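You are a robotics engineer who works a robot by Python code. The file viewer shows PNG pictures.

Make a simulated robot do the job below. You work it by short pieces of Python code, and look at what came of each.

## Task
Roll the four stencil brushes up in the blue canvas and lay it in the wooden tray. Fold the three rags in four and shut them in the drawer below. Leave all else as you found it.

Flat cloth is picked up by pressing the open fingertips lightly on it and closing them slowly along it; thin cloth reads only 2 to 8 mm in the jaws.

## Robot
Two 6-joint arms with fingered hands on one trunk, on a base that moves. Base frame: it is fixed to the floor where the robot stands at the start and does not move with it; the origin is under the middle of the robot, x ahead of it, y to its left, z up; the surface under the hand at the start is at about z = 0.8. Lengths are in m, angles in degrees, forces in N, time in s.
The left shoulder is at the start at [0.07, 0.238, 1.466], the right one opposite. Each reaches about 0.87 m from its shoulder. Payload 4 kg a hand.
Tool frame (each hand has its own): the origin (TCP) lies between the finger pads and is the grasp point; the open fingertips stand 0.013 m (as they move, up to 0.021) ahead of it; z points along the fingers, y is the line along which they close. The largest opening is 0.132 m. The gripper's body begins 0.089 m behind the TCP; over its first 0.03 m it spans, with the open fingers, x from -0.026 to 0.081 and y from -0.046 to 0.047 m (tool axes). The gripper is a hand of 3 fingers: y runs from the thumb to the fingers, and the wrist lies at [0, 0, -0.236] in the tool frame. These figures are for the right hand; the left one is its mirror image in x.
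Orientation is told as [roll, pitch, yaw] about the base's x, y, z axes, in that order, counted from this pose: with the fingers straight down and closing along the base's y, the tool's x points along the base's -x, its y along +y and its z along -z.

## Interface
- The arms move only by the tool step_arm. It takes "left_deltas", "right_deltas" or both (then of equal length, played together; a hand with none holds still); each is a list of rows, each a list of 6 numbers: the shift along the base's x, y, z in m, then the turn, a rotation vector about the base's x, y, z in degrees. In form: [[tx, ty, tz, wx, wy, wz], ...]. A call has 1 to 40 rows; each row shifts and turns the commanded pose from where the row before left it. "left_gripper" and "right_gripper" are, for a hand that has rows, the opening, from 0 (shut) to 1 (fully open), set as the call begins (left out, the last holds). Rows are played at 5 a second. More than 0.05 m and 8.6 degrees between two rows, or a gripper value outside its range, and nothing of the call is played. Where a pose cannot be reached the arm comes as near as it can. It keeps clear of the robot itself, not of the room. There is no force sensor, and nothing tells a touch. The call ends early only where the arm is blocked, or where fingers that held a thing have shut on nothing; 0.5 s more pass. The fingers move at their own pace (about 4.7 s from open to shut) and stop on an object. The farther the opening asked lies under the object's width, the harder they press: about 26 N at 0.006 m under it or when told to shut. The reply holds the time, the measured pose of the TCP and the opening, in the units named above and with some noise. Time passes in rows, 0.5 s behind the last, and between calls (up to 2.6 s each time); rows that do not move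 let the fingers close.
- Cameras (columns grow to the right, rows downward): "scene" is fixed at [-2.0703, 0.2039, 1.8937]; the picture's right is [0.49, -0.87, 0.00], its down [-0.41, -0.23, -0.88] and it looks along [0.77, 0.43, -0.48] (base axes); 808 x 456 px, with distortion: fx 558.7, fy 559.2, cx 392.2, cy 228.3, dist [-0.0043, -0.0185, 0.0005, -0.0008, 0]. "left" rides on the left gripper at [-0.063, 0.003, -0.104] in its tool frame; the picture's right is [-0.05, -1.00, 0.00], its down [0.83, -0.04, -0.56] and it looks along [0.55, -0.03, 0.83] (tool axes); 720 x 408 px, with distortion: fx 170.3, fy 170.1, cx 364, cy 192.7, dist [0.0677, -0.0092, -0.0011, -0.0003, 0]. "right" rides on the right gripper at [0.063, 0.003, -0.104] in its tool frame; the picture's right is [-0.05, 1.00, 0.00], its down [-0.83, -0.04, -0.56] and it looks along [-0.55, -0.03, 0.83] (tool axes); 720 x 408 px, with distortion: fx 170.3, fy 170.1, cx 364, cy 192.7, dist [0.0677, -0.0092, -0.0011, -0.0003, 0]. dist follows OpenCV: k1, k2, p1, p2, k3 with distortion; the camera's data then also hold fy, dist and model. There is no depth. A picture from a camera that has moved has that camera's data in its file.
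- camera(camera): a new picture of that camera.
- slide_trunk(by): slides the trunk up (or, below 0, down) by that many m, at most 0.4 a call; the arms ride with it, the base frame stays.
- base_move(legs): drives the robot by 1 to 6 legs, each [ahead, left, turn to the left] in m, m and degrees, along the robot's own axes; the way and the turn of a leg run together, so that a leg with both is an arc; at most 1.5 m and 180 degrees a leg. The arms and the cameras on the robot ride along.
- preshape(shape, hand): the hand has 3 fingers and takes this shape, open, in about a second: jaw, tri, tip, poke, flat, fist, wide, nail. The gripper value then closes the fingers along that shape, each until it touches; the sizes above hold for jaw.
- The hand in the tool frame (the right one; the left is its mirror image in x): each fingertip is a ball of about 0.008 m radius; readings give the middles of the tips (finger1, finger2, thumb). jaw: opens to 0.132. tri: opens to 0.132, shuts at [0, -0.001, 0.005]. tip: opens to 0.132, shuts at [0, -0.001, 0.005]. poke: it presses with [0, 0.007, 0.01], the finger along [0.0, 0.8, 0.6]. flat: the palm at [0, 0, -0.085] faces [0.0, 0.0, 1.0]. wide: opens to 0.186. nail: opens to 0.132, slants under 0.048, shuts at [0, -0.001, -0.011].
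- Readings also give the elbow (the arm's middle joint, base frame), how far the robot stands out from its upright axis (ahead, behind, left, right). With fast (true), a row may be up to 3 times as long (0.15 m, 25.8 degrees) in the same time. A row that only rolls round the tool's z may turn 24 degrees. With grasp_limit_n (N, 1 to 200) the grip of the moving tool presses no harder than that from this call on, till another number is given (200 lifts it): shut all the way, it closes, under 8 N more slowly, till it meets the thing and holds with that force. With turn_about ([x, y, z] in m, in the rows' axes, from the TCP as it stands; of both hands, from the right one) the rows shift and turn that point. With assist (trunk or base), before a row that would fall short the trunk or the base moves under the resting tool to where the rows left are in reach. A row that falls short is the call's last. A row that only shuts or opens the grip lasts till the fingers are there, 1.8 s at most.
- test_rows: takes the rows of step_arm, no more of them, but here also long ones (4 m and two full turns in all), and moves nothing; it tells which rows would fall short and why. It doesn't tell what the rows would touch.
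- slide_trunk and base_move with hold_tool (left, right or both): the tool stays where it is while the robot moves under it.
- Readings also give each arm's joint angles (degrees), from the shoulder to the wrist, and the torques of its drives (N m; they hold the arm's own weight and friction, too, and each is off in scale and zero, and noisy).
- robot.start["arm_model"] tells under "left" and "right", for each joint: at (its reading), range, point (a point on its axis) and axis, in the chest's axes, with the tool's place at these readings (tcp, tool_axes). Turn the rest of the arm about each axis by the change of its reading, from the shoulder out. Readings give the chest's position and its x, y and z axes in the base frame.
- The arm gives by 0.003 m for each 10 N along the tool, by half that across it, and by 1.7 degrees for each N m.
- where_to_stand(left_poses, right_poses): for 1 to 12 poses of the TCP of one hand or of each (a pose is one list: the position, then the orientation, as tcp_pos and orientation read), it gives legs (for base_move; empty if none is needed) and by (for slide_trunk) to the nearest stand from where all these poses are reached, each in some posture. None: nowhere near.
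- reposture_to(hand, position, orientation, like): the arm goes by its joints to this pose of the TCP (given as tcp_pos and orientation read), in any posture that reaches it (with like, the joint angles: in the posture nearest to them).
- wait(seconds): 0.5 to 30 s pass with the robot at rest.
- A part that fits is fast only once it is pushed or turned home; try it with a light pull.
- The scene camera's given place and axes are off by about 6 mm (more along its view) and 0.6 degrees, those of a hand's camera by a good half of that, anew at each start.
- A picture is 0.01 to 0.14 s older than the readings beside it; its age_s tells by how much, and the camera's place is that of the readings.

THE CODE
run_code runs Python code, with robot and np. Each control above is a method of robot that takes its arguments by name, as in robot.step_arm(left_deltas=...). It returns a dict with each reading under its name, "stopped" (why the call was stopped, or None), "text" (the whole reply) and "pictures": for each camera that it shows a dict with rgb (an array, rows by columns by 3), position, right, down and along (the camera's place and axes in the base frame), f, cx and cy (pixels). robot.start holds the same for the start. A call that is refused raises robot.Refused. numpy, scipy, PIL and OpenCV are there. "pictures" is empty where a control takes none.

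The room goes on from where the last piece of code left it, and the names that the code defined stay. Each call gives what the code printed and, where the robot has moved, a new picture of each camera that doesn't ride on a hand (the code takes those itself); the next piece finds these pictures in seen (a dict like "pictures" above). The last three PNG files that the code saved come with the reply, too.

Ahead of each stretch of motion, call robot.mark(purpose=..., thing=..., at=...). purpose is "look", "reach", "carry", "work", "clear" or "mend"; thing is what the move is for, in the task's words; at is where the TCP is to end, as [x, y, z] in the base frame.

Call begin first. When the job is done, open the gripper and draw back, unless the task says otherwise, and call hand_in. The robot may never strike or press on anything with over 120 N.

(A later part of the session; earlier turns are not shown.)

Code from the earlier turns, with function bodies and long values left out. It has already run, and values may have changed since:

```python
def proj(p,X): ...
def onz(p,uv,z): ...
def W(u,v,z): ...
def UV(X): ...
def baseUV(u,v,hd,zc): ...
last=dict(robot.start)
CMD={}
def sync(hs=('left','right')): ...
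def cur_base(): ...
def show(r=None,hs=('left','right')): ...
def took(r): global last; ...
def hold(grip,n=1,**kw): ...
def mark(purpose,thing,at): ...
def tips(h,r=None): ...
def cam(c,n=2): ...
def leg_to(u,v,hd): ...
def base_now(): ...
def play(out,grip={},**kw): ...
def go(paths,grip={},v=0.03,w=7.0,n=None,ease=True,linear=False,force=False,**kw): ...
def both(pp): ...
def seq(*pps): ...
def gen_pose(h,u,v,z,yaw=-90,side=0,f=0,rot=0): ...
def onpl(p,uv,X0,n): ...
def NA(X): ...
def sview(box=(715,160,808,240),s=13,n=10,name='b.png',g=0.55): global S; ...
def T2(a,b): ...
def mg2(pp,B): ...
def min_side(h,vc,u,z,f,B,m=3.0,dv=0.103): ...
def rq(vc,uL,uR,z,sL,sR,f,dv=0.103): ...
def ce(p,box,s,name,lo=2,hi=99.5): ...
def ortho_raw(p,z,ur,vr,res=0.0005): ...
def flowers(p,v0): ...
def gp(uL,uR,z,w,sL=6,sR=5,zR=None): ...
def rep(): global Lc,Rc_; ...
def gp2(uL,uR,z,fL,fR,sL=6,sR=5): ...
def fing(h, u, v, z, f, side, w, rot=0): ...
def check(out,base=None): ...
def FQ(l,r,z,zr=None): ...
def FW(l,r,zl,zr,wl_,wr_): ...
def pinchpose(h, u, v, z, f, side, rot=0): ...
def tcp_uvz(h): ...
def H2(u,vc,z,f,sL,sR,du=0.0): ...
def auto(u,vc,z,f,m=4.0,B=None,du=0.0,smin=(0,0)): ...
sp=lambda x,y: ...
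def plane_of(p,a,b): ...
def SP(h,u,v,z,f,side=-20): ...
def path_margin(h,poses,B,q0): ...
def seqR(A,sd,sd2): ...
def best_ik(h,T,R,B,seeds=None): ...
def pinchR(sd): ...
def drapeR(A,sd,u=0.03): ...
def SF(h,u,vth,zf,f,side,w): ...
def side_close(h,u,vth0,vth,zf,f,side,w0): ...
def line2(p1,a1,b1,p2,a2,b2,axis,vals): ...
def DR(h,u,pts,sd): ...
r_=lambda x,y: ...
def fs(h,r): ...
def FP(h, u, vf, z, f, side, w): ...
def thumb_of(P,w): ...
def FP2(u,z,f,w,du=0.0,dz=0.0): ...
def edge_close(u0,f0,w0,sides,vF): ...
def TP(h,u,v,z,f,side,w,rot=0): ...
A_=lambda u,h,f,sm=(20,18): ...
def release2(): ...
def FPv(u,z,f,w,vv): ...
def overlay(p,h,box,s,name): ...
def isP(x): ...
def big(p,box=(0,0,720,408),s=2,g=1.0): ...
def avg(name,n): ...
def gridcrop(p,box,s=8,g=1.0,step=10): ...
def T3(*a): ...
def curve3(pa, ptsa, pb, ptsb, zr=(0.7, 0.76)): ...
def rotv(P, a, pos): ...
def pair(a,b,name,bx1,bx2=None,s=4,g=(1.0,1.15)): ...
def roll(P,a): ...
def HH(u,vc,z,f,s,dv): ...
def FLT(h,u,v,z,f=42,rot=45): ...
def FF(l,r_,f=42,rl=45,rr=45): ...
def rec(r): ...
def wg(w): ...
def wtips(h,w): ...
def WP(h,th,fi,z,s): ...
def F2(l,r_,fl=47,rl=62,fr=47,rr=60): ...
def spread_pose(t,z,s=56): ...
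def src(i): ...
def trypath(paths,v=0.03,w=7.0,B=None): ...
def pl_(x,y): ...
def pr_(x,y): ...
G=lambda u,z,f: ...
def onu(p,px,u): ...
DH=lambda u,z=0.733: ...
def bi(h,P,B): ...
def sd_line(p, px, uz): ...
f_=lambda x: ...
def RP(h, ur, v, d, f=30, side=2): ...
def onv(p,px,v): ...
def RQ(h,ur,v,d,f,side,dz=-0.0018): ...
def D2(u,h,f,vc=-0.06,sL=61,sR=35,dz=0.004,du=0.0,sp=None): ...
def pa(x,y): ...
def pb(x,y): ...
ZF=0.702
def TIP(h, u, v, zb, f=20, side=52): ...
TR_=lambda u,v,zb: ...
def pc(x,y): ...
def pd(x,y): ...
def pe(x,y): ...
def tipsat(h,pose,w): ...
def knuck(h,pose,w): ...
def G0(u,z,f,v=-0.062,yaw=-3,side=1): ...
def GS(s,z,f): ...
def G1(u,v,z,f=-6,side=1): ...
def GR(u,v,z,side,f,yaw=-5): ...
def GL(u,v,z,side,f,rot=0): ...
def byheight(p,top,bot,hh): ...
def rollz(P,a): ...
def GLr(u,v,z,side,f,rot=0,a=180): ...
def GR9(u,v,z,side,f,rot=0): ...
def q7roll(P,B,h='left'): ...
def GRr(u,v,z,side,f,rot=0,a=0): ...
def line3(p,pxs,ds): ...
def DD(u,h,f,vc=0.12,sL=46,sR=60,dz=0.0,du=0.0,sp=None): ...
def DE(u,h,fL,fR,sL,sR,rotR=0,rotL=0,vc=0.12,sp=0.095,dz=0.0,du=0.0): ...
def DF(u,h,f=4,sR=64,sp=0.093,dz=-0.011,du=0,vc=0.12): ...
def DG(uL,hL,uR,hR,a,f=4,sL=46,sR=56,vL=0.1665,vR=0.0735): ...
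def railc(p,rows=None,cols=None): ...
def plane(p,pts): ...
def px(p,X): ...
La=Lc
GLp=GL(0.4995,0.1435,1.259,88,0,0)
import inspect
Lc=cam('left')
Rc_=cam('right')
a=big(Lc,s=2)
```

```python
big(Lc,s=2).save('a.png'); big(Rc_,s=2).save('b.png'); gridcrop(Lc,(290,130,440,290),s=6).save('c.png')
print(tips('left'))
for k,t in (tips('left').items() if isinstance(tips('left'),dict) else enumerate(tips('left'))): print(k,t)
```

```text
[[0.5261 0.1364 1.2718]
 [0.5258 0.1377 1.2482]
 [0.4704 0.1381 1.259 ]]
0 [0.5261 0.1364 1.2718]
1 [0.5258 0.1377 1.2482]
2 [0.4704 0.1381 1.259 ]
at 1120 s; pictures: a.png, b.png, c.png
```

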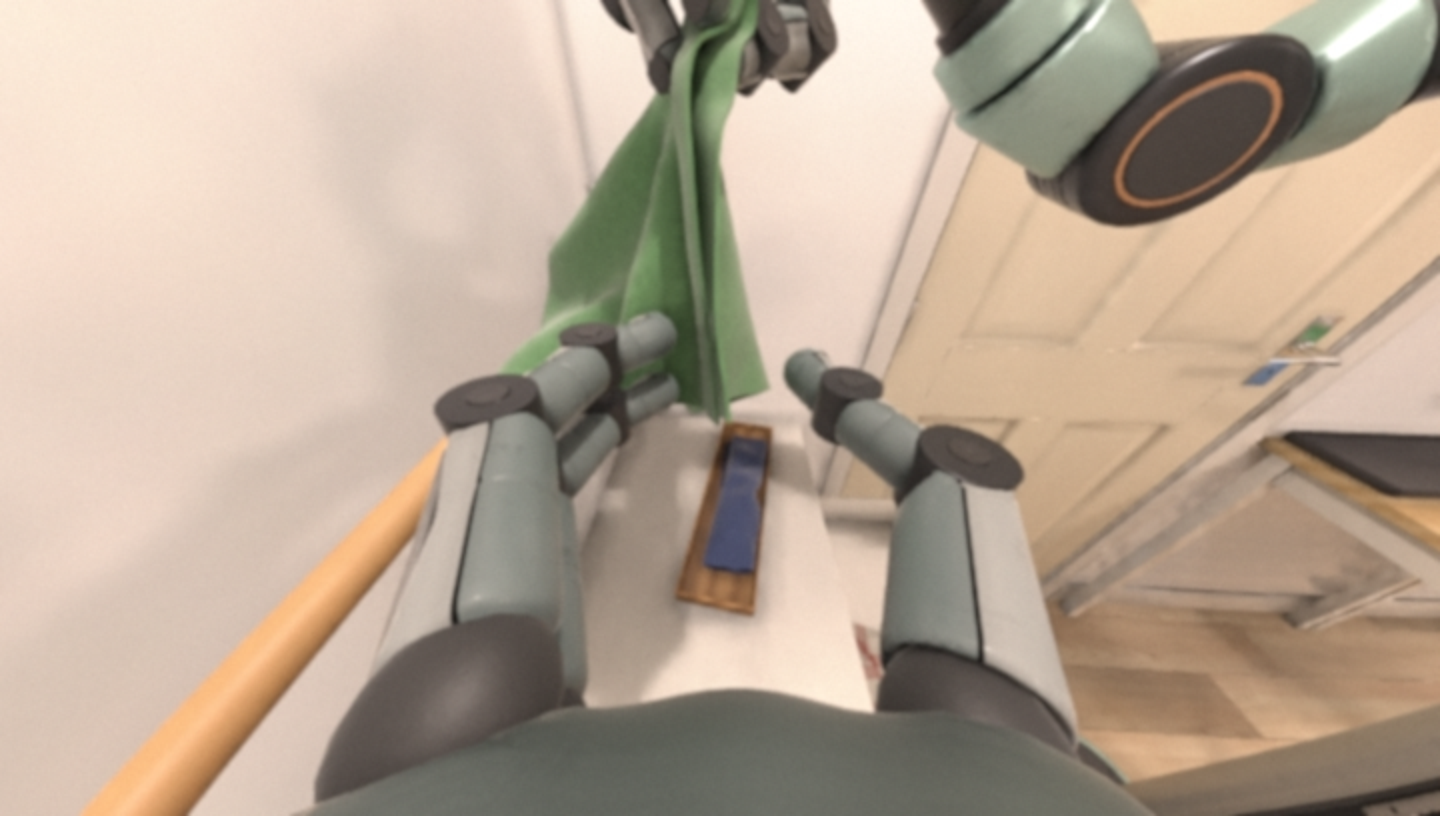

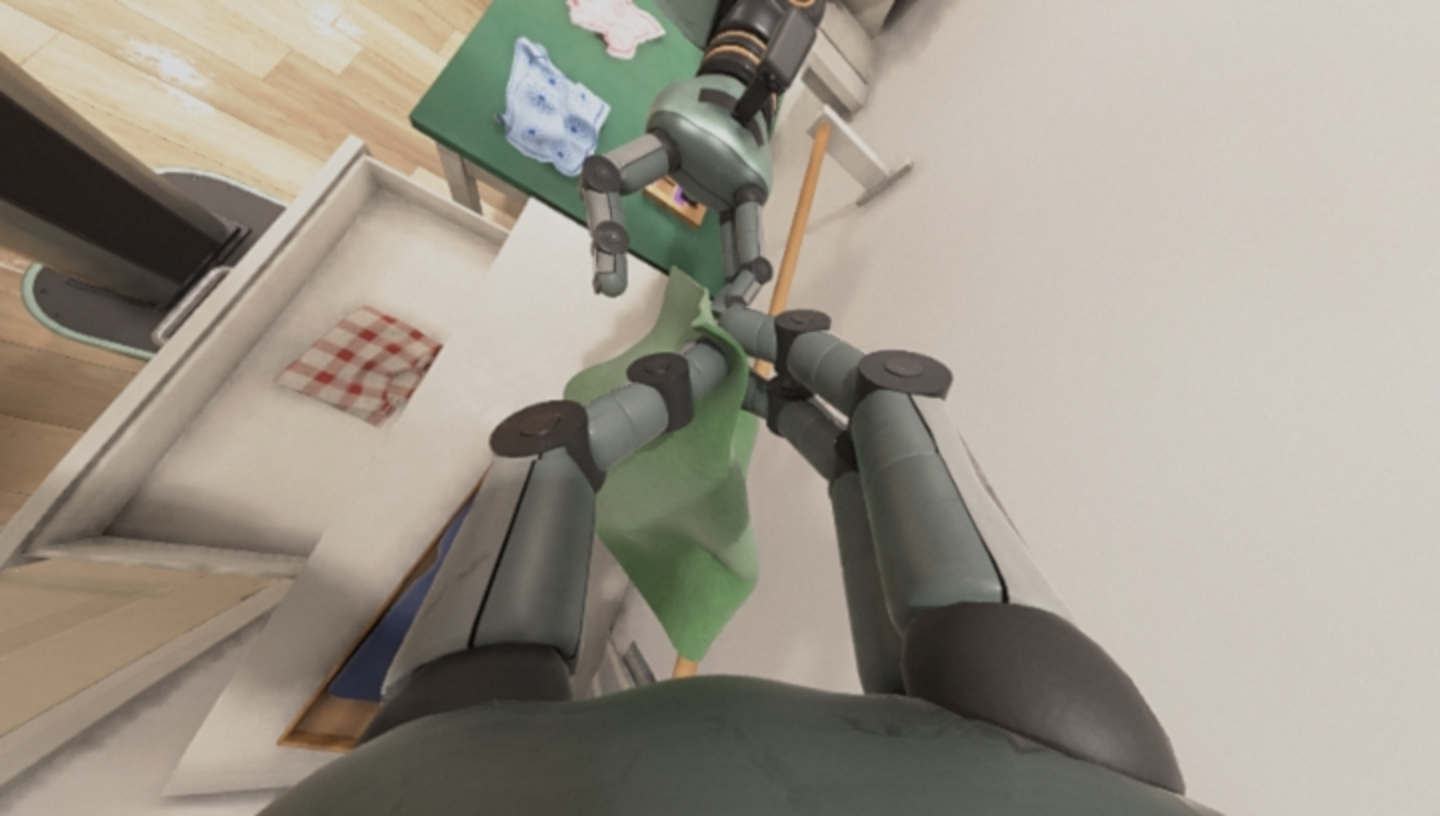

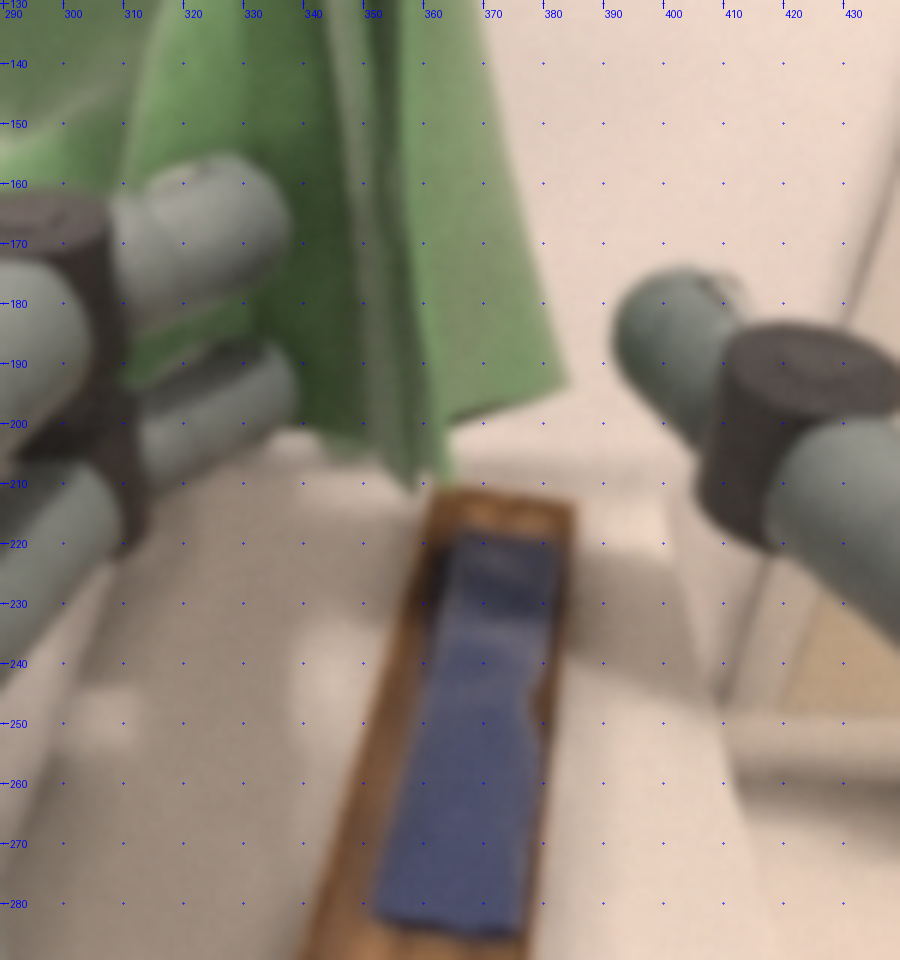

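```python
gridcrop(Rc_,(280,100,400,200),s=8).save('c.png')
print(T3((Lc,(364,211)),(Rc_,(336,134))))
try:
    print(T3((Lc,(364,211)),(La,(354,164))), T3((Lc,(358,212)),(La,(348,166))))
except Exception as e: print(e)
```

```text
(array([0.4987, 0.1661, 1.2589]), [[0.3, 0.1], [0.1, 0.1]])
(array([0.4986, 0.1644, 1.2576]), [[0.5, -0.2], [-0.3, 0.1]]) (array([0.5031, 0.1627, 1.2546]), [[-1.1, 0.3], [0.7, -0.2]])
at 1120 s; pictures: c.png
```

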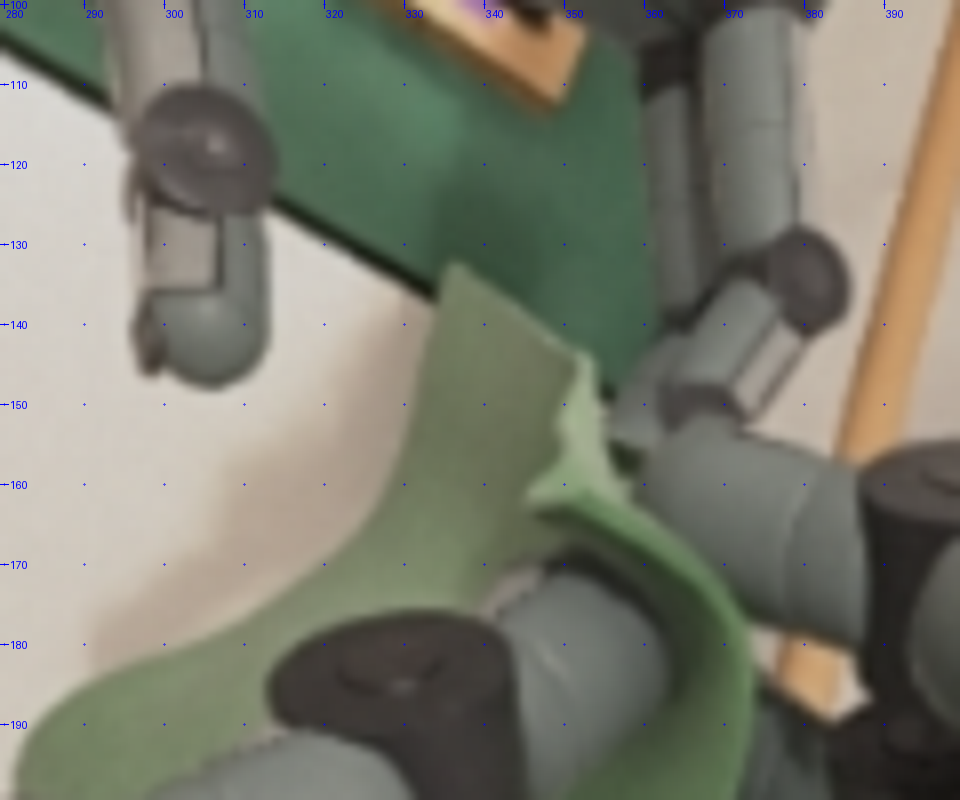

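```python
mark('reach','green rag',CMD['left'][0])
r=hold({'left':0.0},n=1,grasp_limit_n=16)
print(r['text'][:300])
Lc=cam('left');Rc_=cam('right')
big(Lc,s=2).save('a.png'); big(Rc_,s=2).save('b.png')
```

```text
t 1122.2 stopped None base [-0.1325, 0.2372, -4.3] chest z 1.4593
left uvz [0.4986 0.1419 1.2595] err mm [-0.9 -1.6  0.5] rot err [ 0.3 -0.3 -0.2] w 0.0 q [49.9, -9.0, 0.0, 43.8, 81.5, -84.0, 3.9] tq [17.82, -2.37, 0.38, 5.47, 0.79, -0.04, 0.1]
t: 1122.2
left_tcp_pos: [0.5078, 0.1041, 1.2595]
left_orientation: [6.9, -87.7, -101.4]
left_grip_width: 0.0
left_shape: jaw
left_fingertips: [[-0.012, 0.0048, 0.0065], [0.0125, 0.0056, 0.0067], [-0.0001, -0.0069, 0.0051]]
left_joint angles: [49.9, -9.0, 0.0, 43.8, 81.5, -84.0, 3.9]
left_joint torqu
at 1122 s; pictures: scene, a.png, b.png
```

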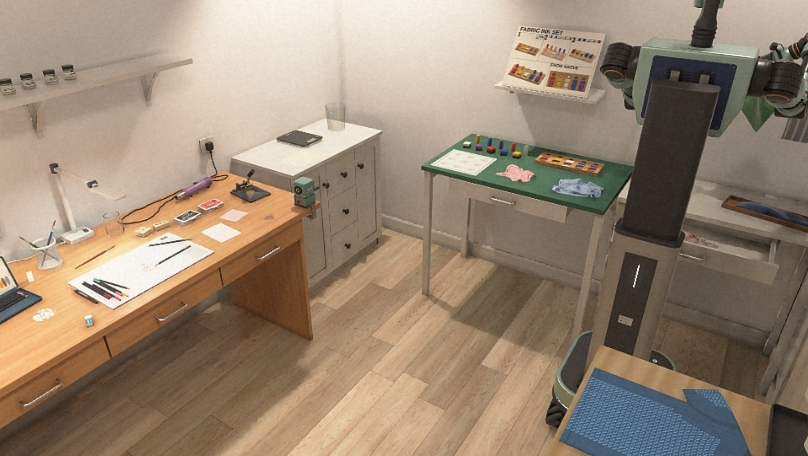

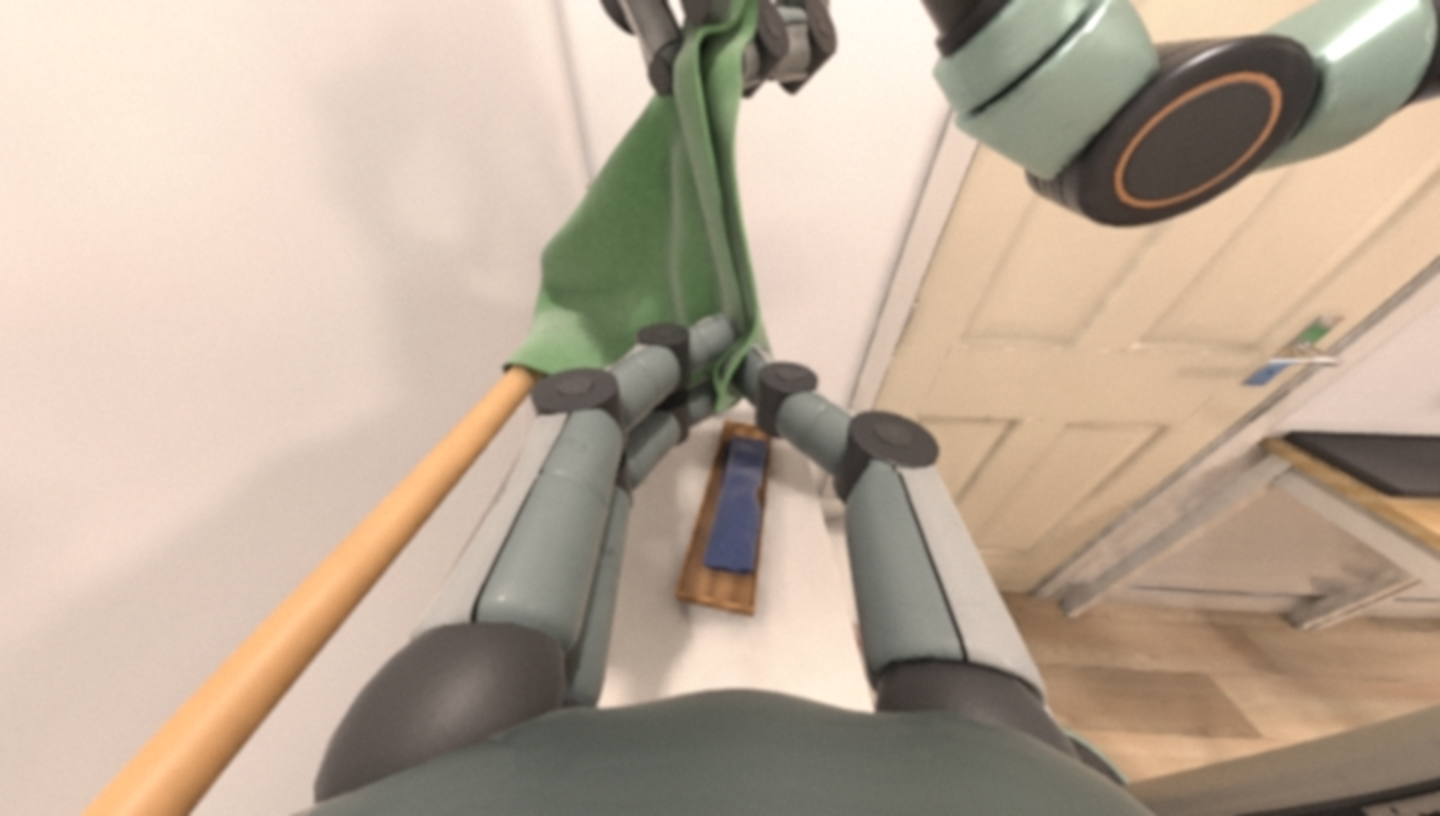

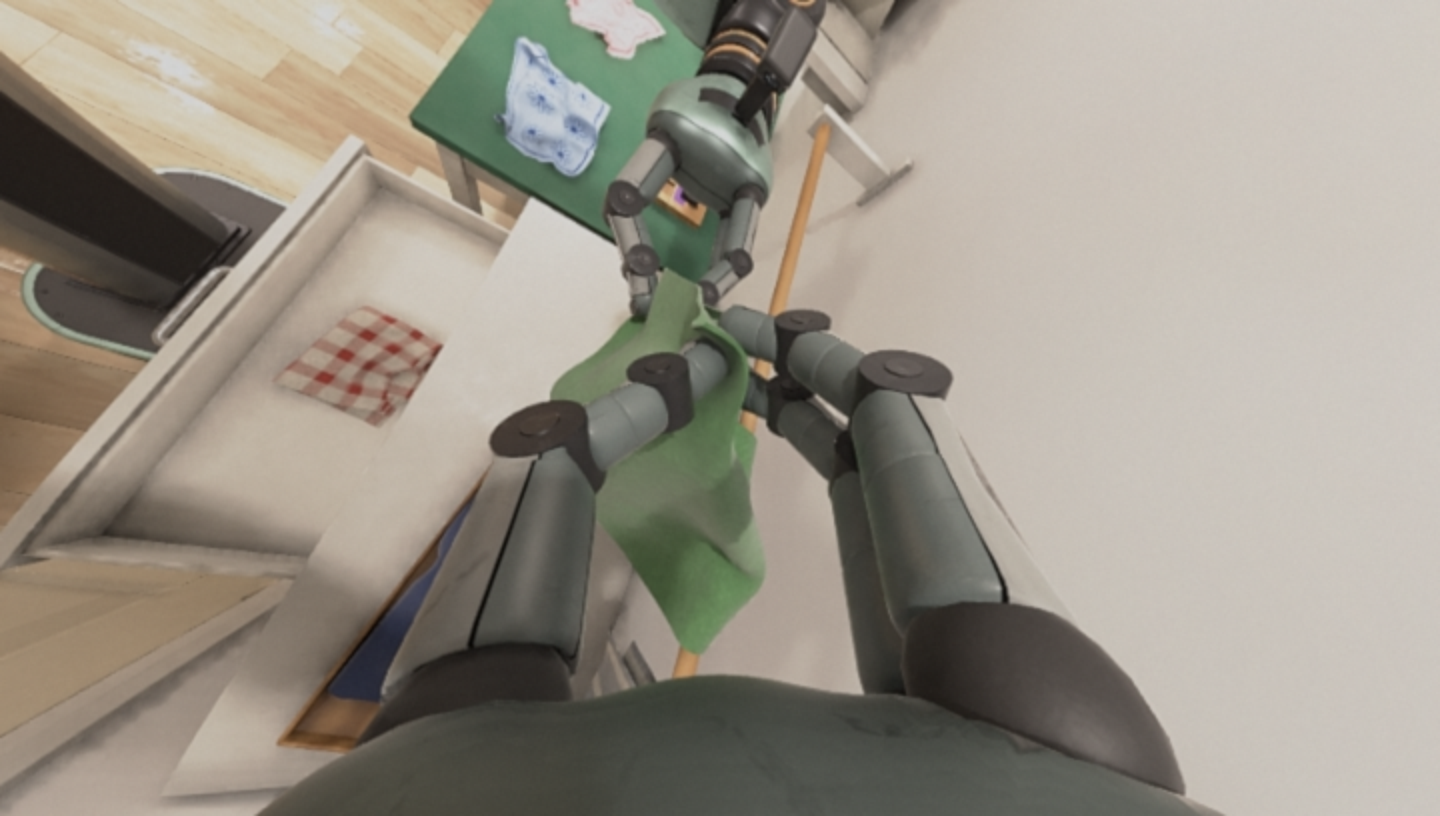

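```python
hits=[]
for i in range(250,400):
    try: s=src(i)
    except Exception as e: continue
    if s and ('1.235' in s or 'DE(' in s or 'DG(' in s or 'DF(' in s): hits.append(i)
print(hits)
```

```text
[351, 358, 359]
at 1122 s; pictures: none, as the robot has not moved
```

```python
pin=lambda P: P[0]+0.005*P[1][:,2]
pr=[GR9(0.497,0.105,1.335,47,31,14),GR9(0.470,0.150,1.295,54,30,6),GR9(0.435,0.215,1.235,60,26,0),GR9(0.40,0.222,1.17,60,22,0)]
pl=[GL(0.488,0.180,1.262,74,8,0),GL(0.466,0.243,1.256,52,18,0),GL(0.435,0.313,1.235,34,24,0),GL(0.40,0.319,1.17,32,21,0)]
print(np.linalg.norm(pin(CMD['left'])-pin(CMD['right'])),[round(np.linalg.norm(pin(a)-pin(b)),4) for a,b in zip(pl,pr)])
print(trypath({'left':pl,'right':pr},0.014,4.5))
for a,b in zip(pl,pr): print(bi('left',a,cur_base()),bi('right',b,cur_base()))
for B in [baseUV(-0.245,0.227,0,1.35),baseUV(-0.245,0.24,0,1.35),baseUV(-0.245,0.227,0,1.40)]:
    print(B)
    for (u,h,f) in [(0.29,0.33,8),(0.288,0.246,4),(0.21,0.152,4),(0.149,0.101,4),(0.24,0.035,6)]:
        print((u,h), [bi('left',GL(u,0.319,ZF+h,s,f),B)[0] for s in (27,35)],[bi('right',GR9(u,0.224,ZF+h,s,f),B)[0] for s in (52,58,64)])
```

```text
0.1014535032324358 [np.float64(0.0979), np.float64(0.0937), np.float64(0.0909), np.float64(0.09)]
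check left rows 24 min margin 5.5 at 18 worst err 0.0001 q end [  22.   -5.    0.  108.   29. -107.    9.]
check right rows 24 min margin 6.3 at 0 worst err 0.0001 q end [ 20.  -5.   0.  96.  55. -92.   3.]
True
(10.5, [46, -7, 0, 62, 68, -90, 10]) (9.1, [54, 9, 0, 75, 64, -106, -3])
(10.3, [40, -5, 0, 86, 48, -101, 15]) (15.8, [42, 6, 0, 87, 63, -99, 4])
(5.9, [32, -4, 0, 104, 32, -109, 12]) (11.5, [29, -4, 0, 94, 56, -94, 6])
(5.6, [22, -5, 0, 108, 29, -107, 9]) (6.6, [20, -5, 0, 96, 55, -92, 3])
(np.float64(-0.227290186724077), np.float64(0.2447308133826516), -4.3, 1.35)
(0.29, 0.33) [-99.0, 3.6] [4.0, 6.4, 8.4]
(0.288, 0.246) [3.6, 8.1] [4.7, 7.0, 8.8]
(0.21, 0.152) [2.6, 7.8] [4.5, 6.9, 8.8]
(0.149, 0.101) [2.2, 7.7] [4.4, 6.9, 8.8]
(0.24, 0.035) [4.9, 8.4] [6.9, 11.1, -99.0]
(np.float64(-0.22631546327533472), np.float64(0.2576942201184781), -4.3, 1.35)
(0.29, 0.33) [-99.0, 3.5] [6.2, 8.6, 10.4]
(0.288, 0.246) [1.5, 6.1] [6.6, 8.7, 10.5]
(0.21, 0.152) [0.2, 5.5] [6.4, 8.7, 10.5]
(0.149, 0.101) [-0.2, 5.4] [6.3, 8.7, 10.5]
(0.24, 0.035) [3.3, 6.9] [8.2, 12.1, -99.0]
(np.float64(-0.227290186724077), np.float64(0.2447308133826516), -4.3, 1.4)
(0.29, 0.33) [2.9, 7.9] [4.0, 6.5, 8.5]
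(0.288, 0.246) [3.7, 8.1] [5.4, 7.5, 9.5]
(0.21, 0.152) [3.5, 8.0] [5.5, 7.6, 9.2]
(0.149, 0.101) [3.4, 8.0] [5.5, 7.6, 9.2]
(0.24, 0.035) [5.5, 8.5] [-99.0, -99.0, -99.0]
at 1122 s; pictures: none, as the robot has not moved
```

```python
pr=[GR9(0.497,0.105,1.335,47,31,14),GR9(0.470,0.149,1.295,54,30,6),GR9(0.430,0.216,1.235,60,25,0)]
pl=[GL(0.488,0.181,1.262,74,8,0),GL(0.466,0.245,1.256,53,17,0),GL(0.430,0.316,1.235,36,23,0)]
mark('carry','green rag',W(0.24,0.27,0.74))
go({'left':pl,'right':pr},v=0.014,w=4.5)
took(robot.wait(seconds=1.0))
Lc=cam('left',3); Rc_=cam('right',3); S=cam('scene',4)
pair(Lc,Rc_,'a.png',(240,0,500,300),s=3); gridcrop(S,(660,40,808,230),6,1.15).save('c.png')
```

```text
check left rows 18 min margin 6.1 at 17 worst err 0.0001 q end [  32.   -2.    0.  104.   36. -109.   14.]
check right rows 18 min margin 6.3 at 0 worst err 0.0001 q end [ 28.  -4.   0.  95.  56. -95.   7.]
t 1126.5 stopped None base [-0.1325, 0.2372, -4.3] chest z 1.4593
left uvz [0.4287 0.315  1.2353] err mm [-1.3 -1.   0.3] rot err [ 0.  -0.1 -0.3] w 0.0 q [31.8, -2.8, 0.0, 105.0, 35.7, -109.5, 13.5] tq [13.71, -0.4, 0.3, 4.86, 0.43, 0.42, 0.05]
right uvz [0.4296 0.2152 1.2358] err mm [-0.4 -0.8  0.8] rot err [-0.  -0.2 -0.2] w 0.0017 q [28.2, -3.4, 0.0, 96.0, 56.7, -94.5, 7.7] tq [14.57, -0.43, -0.14, 5.88, 0.68, 0.5, -0.01]
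at 1128 s; pictures: scene, a.png, c.png
```

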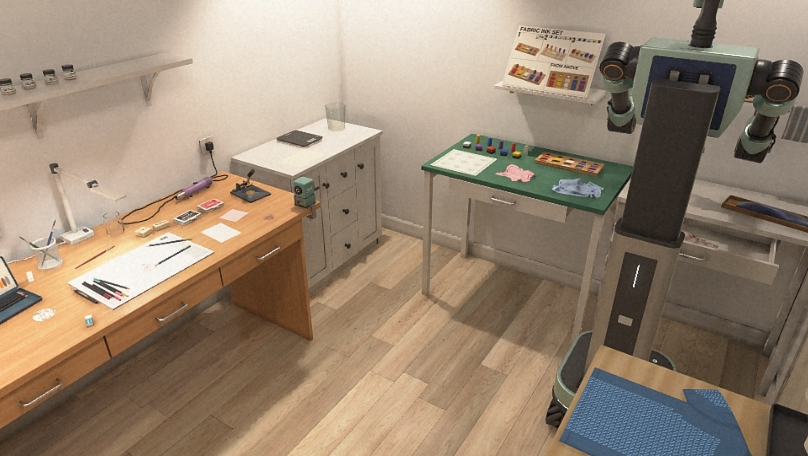

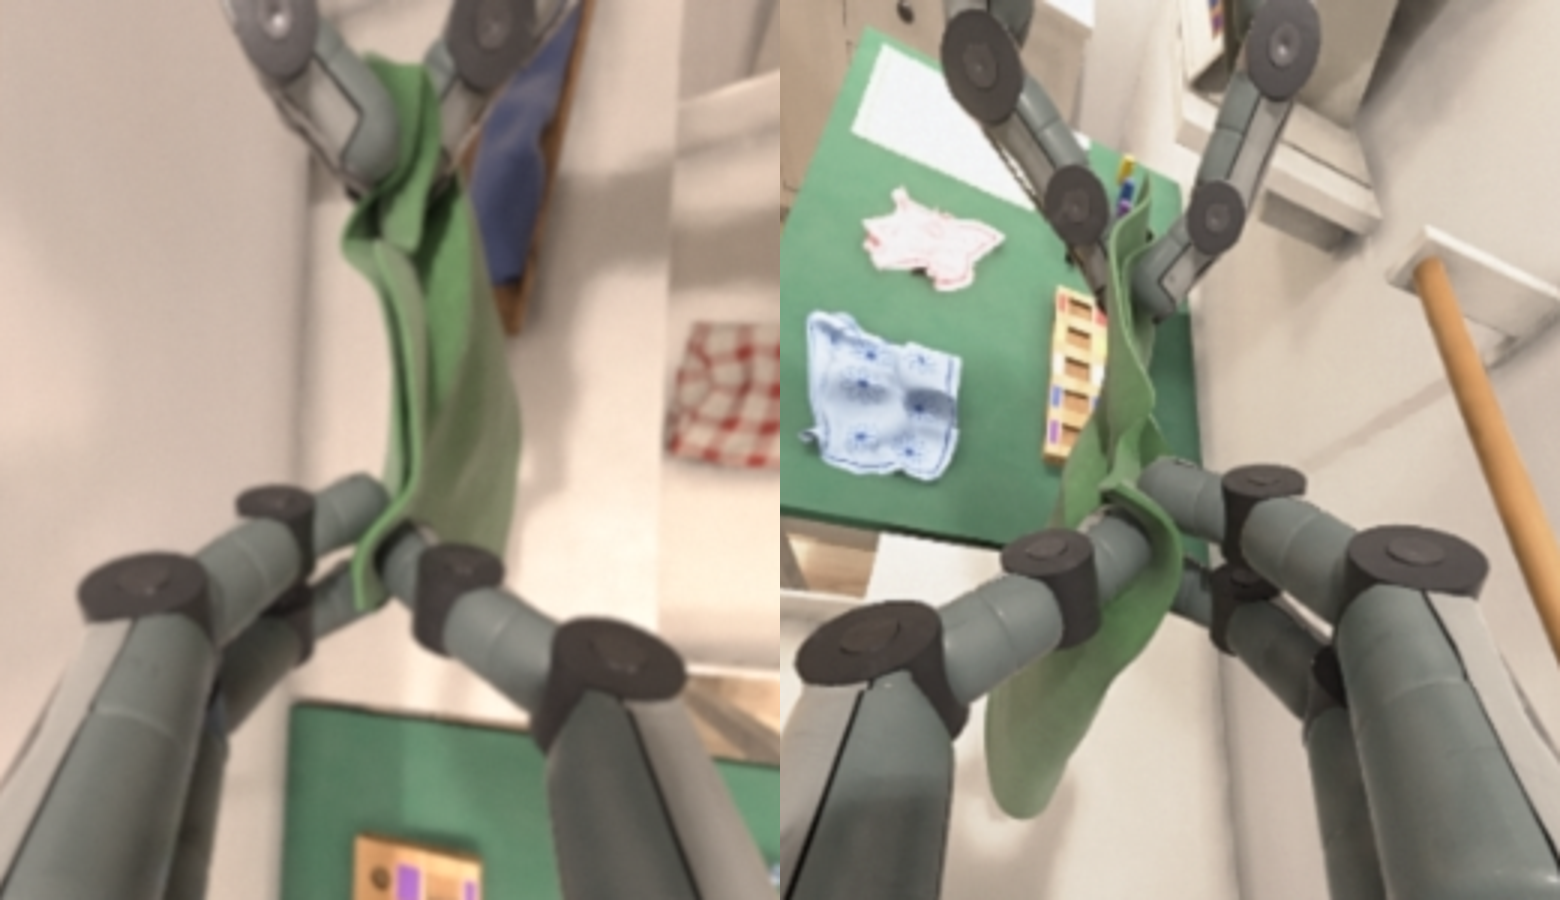

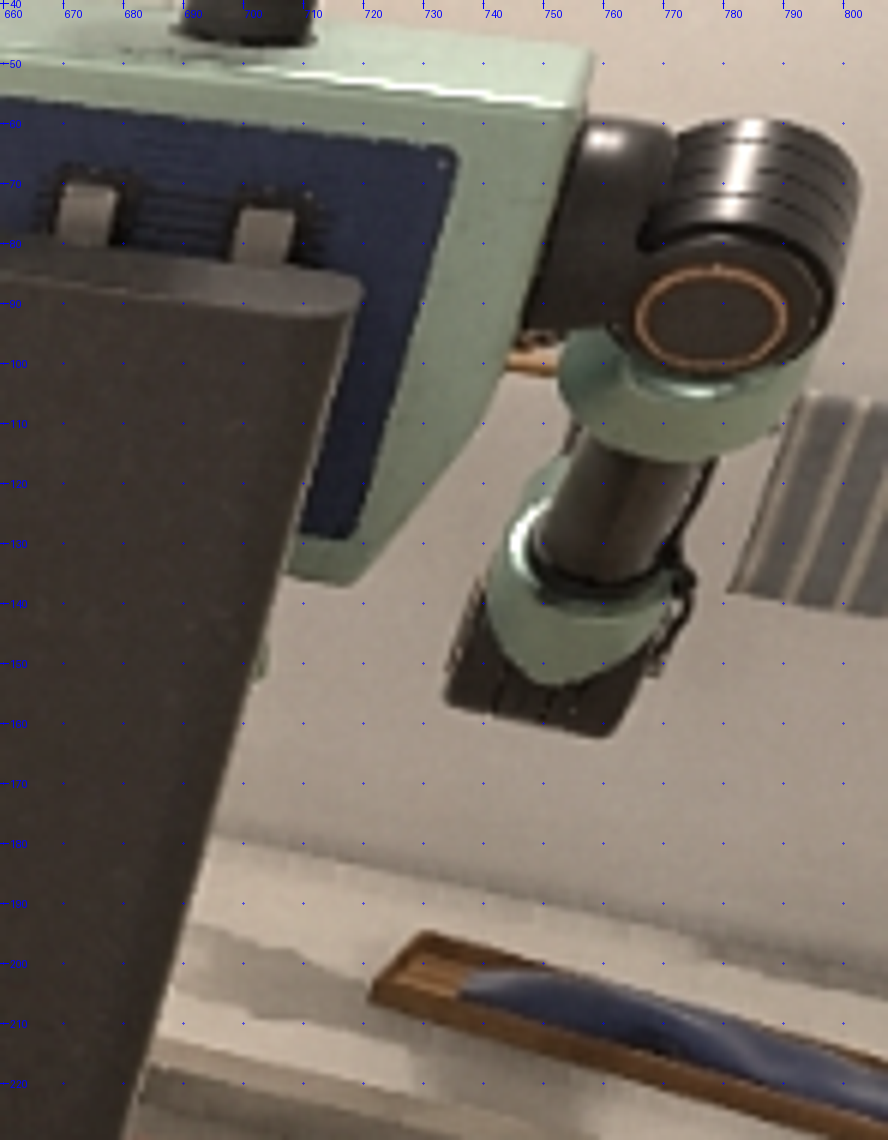

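```python
def DH(u,h,f=4,sL=31,sR=58,vc=0.272,sp=0.099,dz=0.0,du=0.0): return DE(u,h,f,f,sL,sR,0,0,vc=vc,sp=sp,dz=dz,du=du)
B=baseUV(-0.245,0.227,0,1.35)
for a in [DH(0.275,0.34,14,sL=35,sR=60,vc=0.268),DH(0.262,0.275,7,sL=32,sR=60),DH(0.275,0.255,4,sR=60)]:
    print(bi('left',a['left'],B),bi('right',a['right'],B))
r=took(robot.base_move(legs=[leg_to(-0.245,0.227,0)])); sync(); print(base_now())
r=took(robot.slide_trunk(by=1.35-last['chest position'][2])); sync(); show()
go(seq(DH(0.275,0.34,14,sL=35,sR=60,vc=0.268),DH(0.265,0.28,7,sL=32,sR=60),DH(0.278,0.255,4,sR=60)),v=0.016,w=4)
took(robot.wait(seconds=0.8))
Lc=cam('left',4); Rc_=cam('right',4)
pair(Lc,Rc_,'a.png',(270,60,460,340),s=4.2,g=(1.0,1.1))
```

```text
(5.0, [19, -3, 0, 109, 35, -110, 14]) (7.1, [17, -5, 0, 98, 56, -96, 9])
(5.9, [16, -4, 0, 102, 30, -108, 11]) (7.0, [14, -5, 0, 89, 56, -93, 6])
(5.8, [19, -4, 0, 95, 29, -107, 10]) (7.5, [17, -4, 0, 82, 56, -92, 5])
[-0.2416  0.229   0.4   ]
t 1133.1 stopped None base [-0.2233, 0.2466, -3.9] chest z 1.3501
left uvz [0.3327 0.3143 1.1269] err mm [0. 0. 0.] rot err [0. 0. 0.] w 0.0 q [31.9, -2.9, 0.0, 105.1, 35.6, -109.6, 13.6] tq [13.6, -0.01, 0.32, 4.81, 0.47, 0.47, 0.07]
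right uvz [0.3339 0.2151 1.1276] err mm [0. 0. 0.] rot err [0. 0. 0.] w 0.0017 q [28.3, -3.5, 0.0, 96.0, 56.7, -94.6, 7.8] tq [13.8, -0.67, -0.16, 6.3, 0.56, 0.47, -0.02]
check left rows 15 min margin 3.5 at 4 worst err 0.0001 q end [  19.   -5.    0.   94.   28. -107.   10.]
check right rows 15 min margin 7.8 at 10 worst err 0.0001 q end [ 17.  -3.   0.  82.  57. -92.   5.]
t 1136.7 stopped None base [-0.2233, 0.2466, -3.9] chest z 1.3501
left uvz [0.2783 0.3209 0.9568] err mm [ 0.3 -0.6 -0.2] rot err [ 0.  -0.  -0.2] w 0.0 q [20.1, -4.2, 0.0, 93.7, 28.3, -107.0, 10.0] tq [11.85, -0.36, 0.33, 5.64, 0.35, 0.02, 0.09]
right uvz [0.277  0.2216 0.9559] err mm [-1.  -0.9 -1.1] rot err [ 0.1 -0.2  0. ] w 0.0014 q [17.8, -3.6, 0.0, 81.3, 56.6, -91.8, 4.4] tq [12.21, -1.41, -0.12, 6.67, 0.64, 0.12, 0.03]
at 1138 s; pictures: scene, a.png
```

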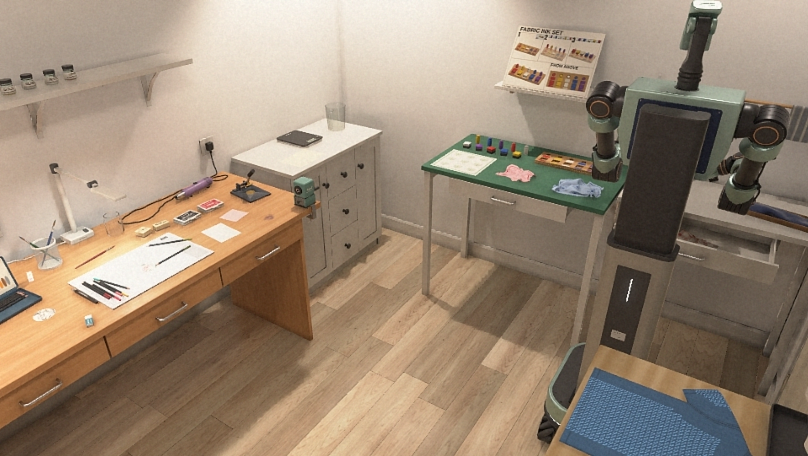

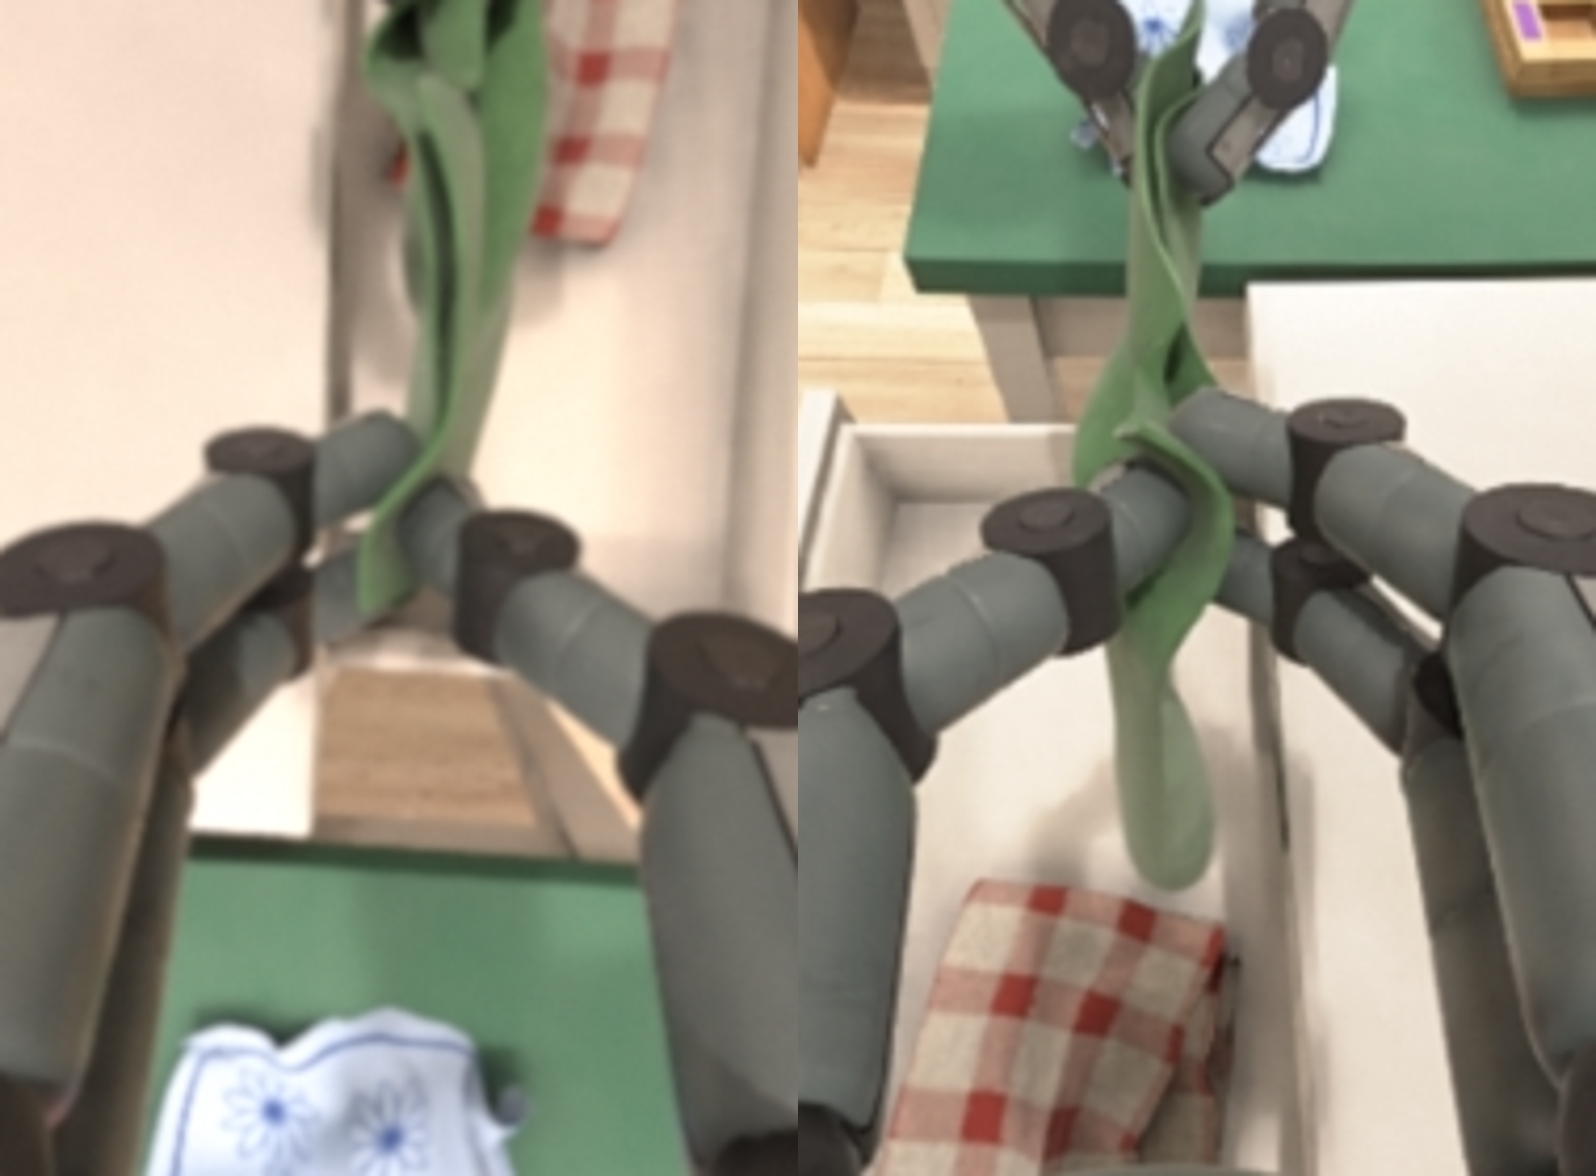

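```python
gridcrop(Lc,(335,90,425,220),9,1.05,5).save('a.png'); gridcrop(Rc_,(310,190,400,300),9,1.1,5).save('b.png')
for z in (0.715,0.725,0.735):
    X=onz(Rc_,(358.6,271),z); print(z,UV(X).round(3),np.round(proj(Lc,X),1))
for u in (0.26,0.28):
  for v in (0.21,0.27,0.34):
    print(u,v,np.round(proj(Lc,W(u,v,0.727)),1),np.round(proj(Rc_,W(u,v,0.727)),1))
```

```text
0.715 [0.274 0.173 0.715] [374.5 113.5]
0.725 [0.274 0.173 0.725] [374.6 111.2]
0.735 [0.274 0.173 0.735] [374.7 108.7]
0.26 0.21 [380.9 130.3] [350.8 248.9]
0.26 0.27 [379.4 160.8] [351.3 217.9]
0.26 0.34 [377.7 195.3] [351.6 187.5]
0.28 0.21 [370.8 130. ] [361.6 248.7]
0.28 0.27 [369.5 160.5] [361.1 217.8]
0.28 0.34 [368.  194.8] [360.7 187.4]
at 1138 s; pictures: a.png, b.png
```

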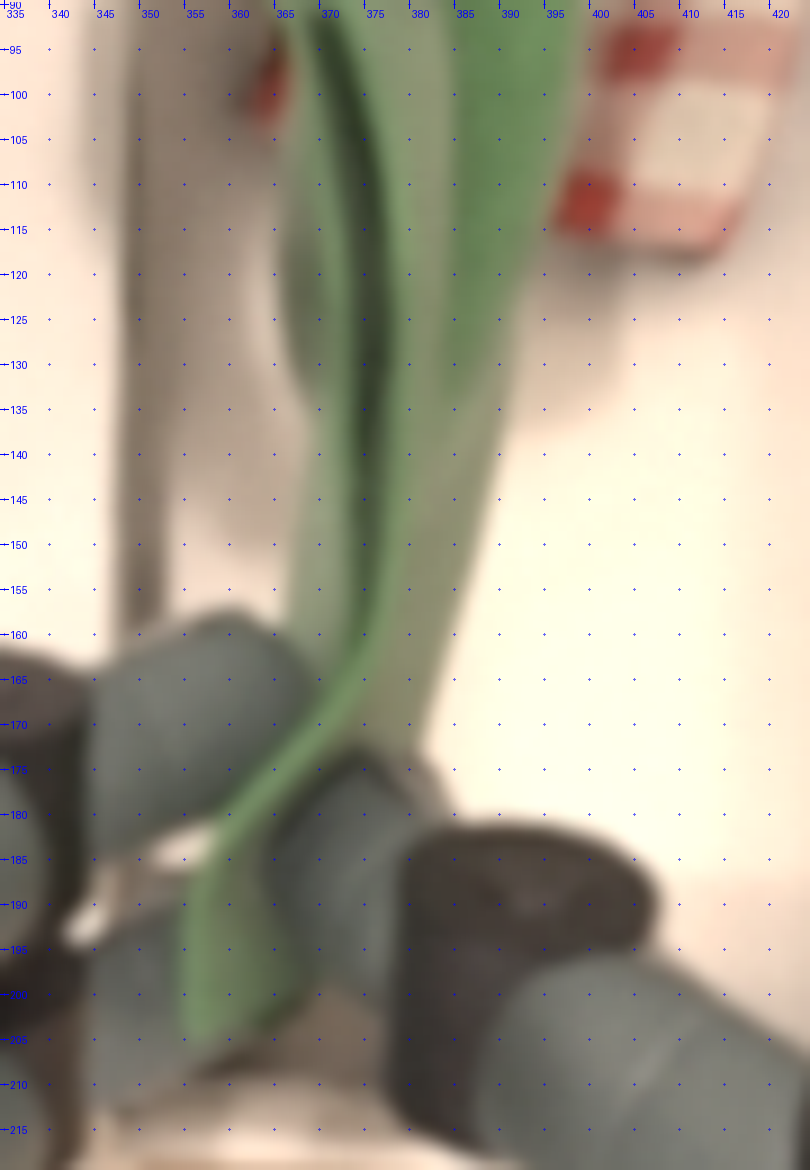

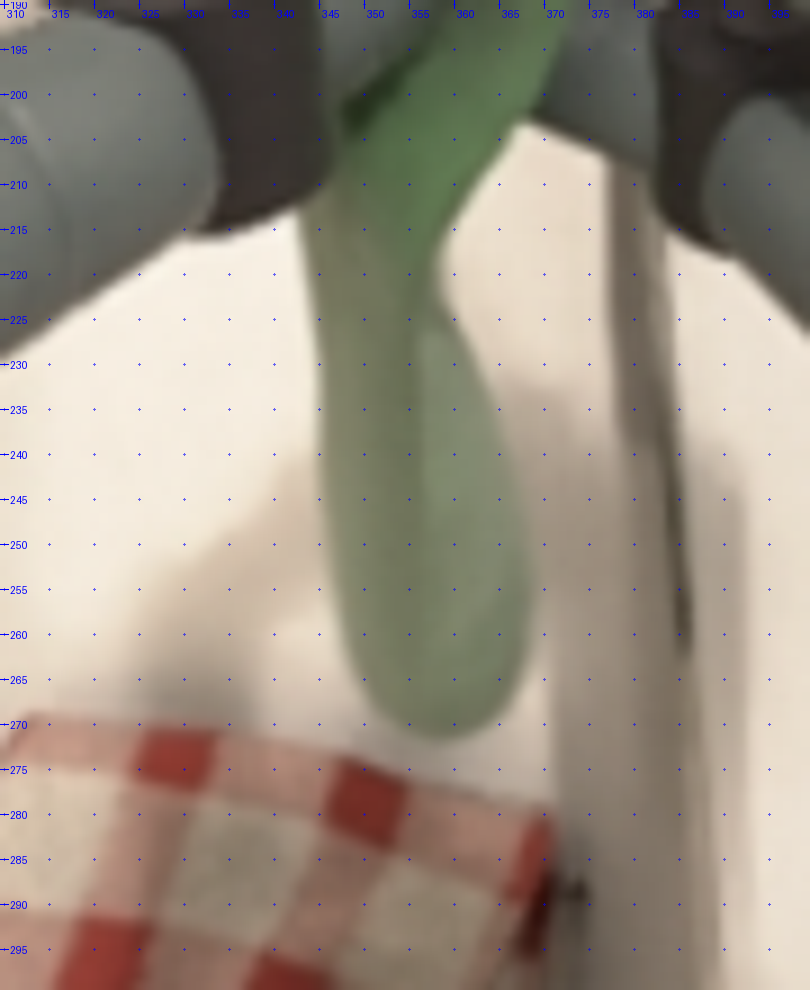

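```python
mark('work','green rag',W(0.242,0.272,0.737))
go(seq(DH(0.286,0.245,4,sL=30,sR=62,dz=-0.010,sp=0.097)),v=0.008,w=4)
took(robot.wait(seconds=0.6))
Lc=cam('left',4); Rc_=cam('right',4)
pair(Lc,Rc_,'a.png',(290,60,440,300),s=5,g=(1.0,1.1))
```

```text
check left rows 5 min margin 4.4 at 4 worst err 0.0000 q end [  21.   -5.    0.   92.   26. -107.    9.]
check right rows 5 min margin 8.4 at 0 worst err 0.0001 q end [ 18.  -3.   0.  75.  59. -89.   0.]
t 1139.6 stopped None base [-0.2233, 0.2466, -3.9] chest z 1.3501
left uvz [0.2856 0.32   0.9565] err mm [-0.4 -0.5 -0.5] rot err [-0.3 -0.1 -0.2] w 0.0 q [21.3, -4.7, 0.0, 92.1, 27.0, -106.7, 9.6] tq [12.9, -1.04, 0.33, 5.77, 0.39, 0.07, 0.09]
right uvz [0.2856 0.2232 0.9362] err mm [-0.4 -0.3 -0.8] rot err [-0.2  0.  -0.1] w 0.0008 q [19.4, -3.1, 0.0, 74.4, 58.7, -89.0, 0.2] tq [12.66, -0.65, -0.18, 6.41, 0.51, 0.02, 0.03]
at 1140 s; pictures: scene, a.png
```

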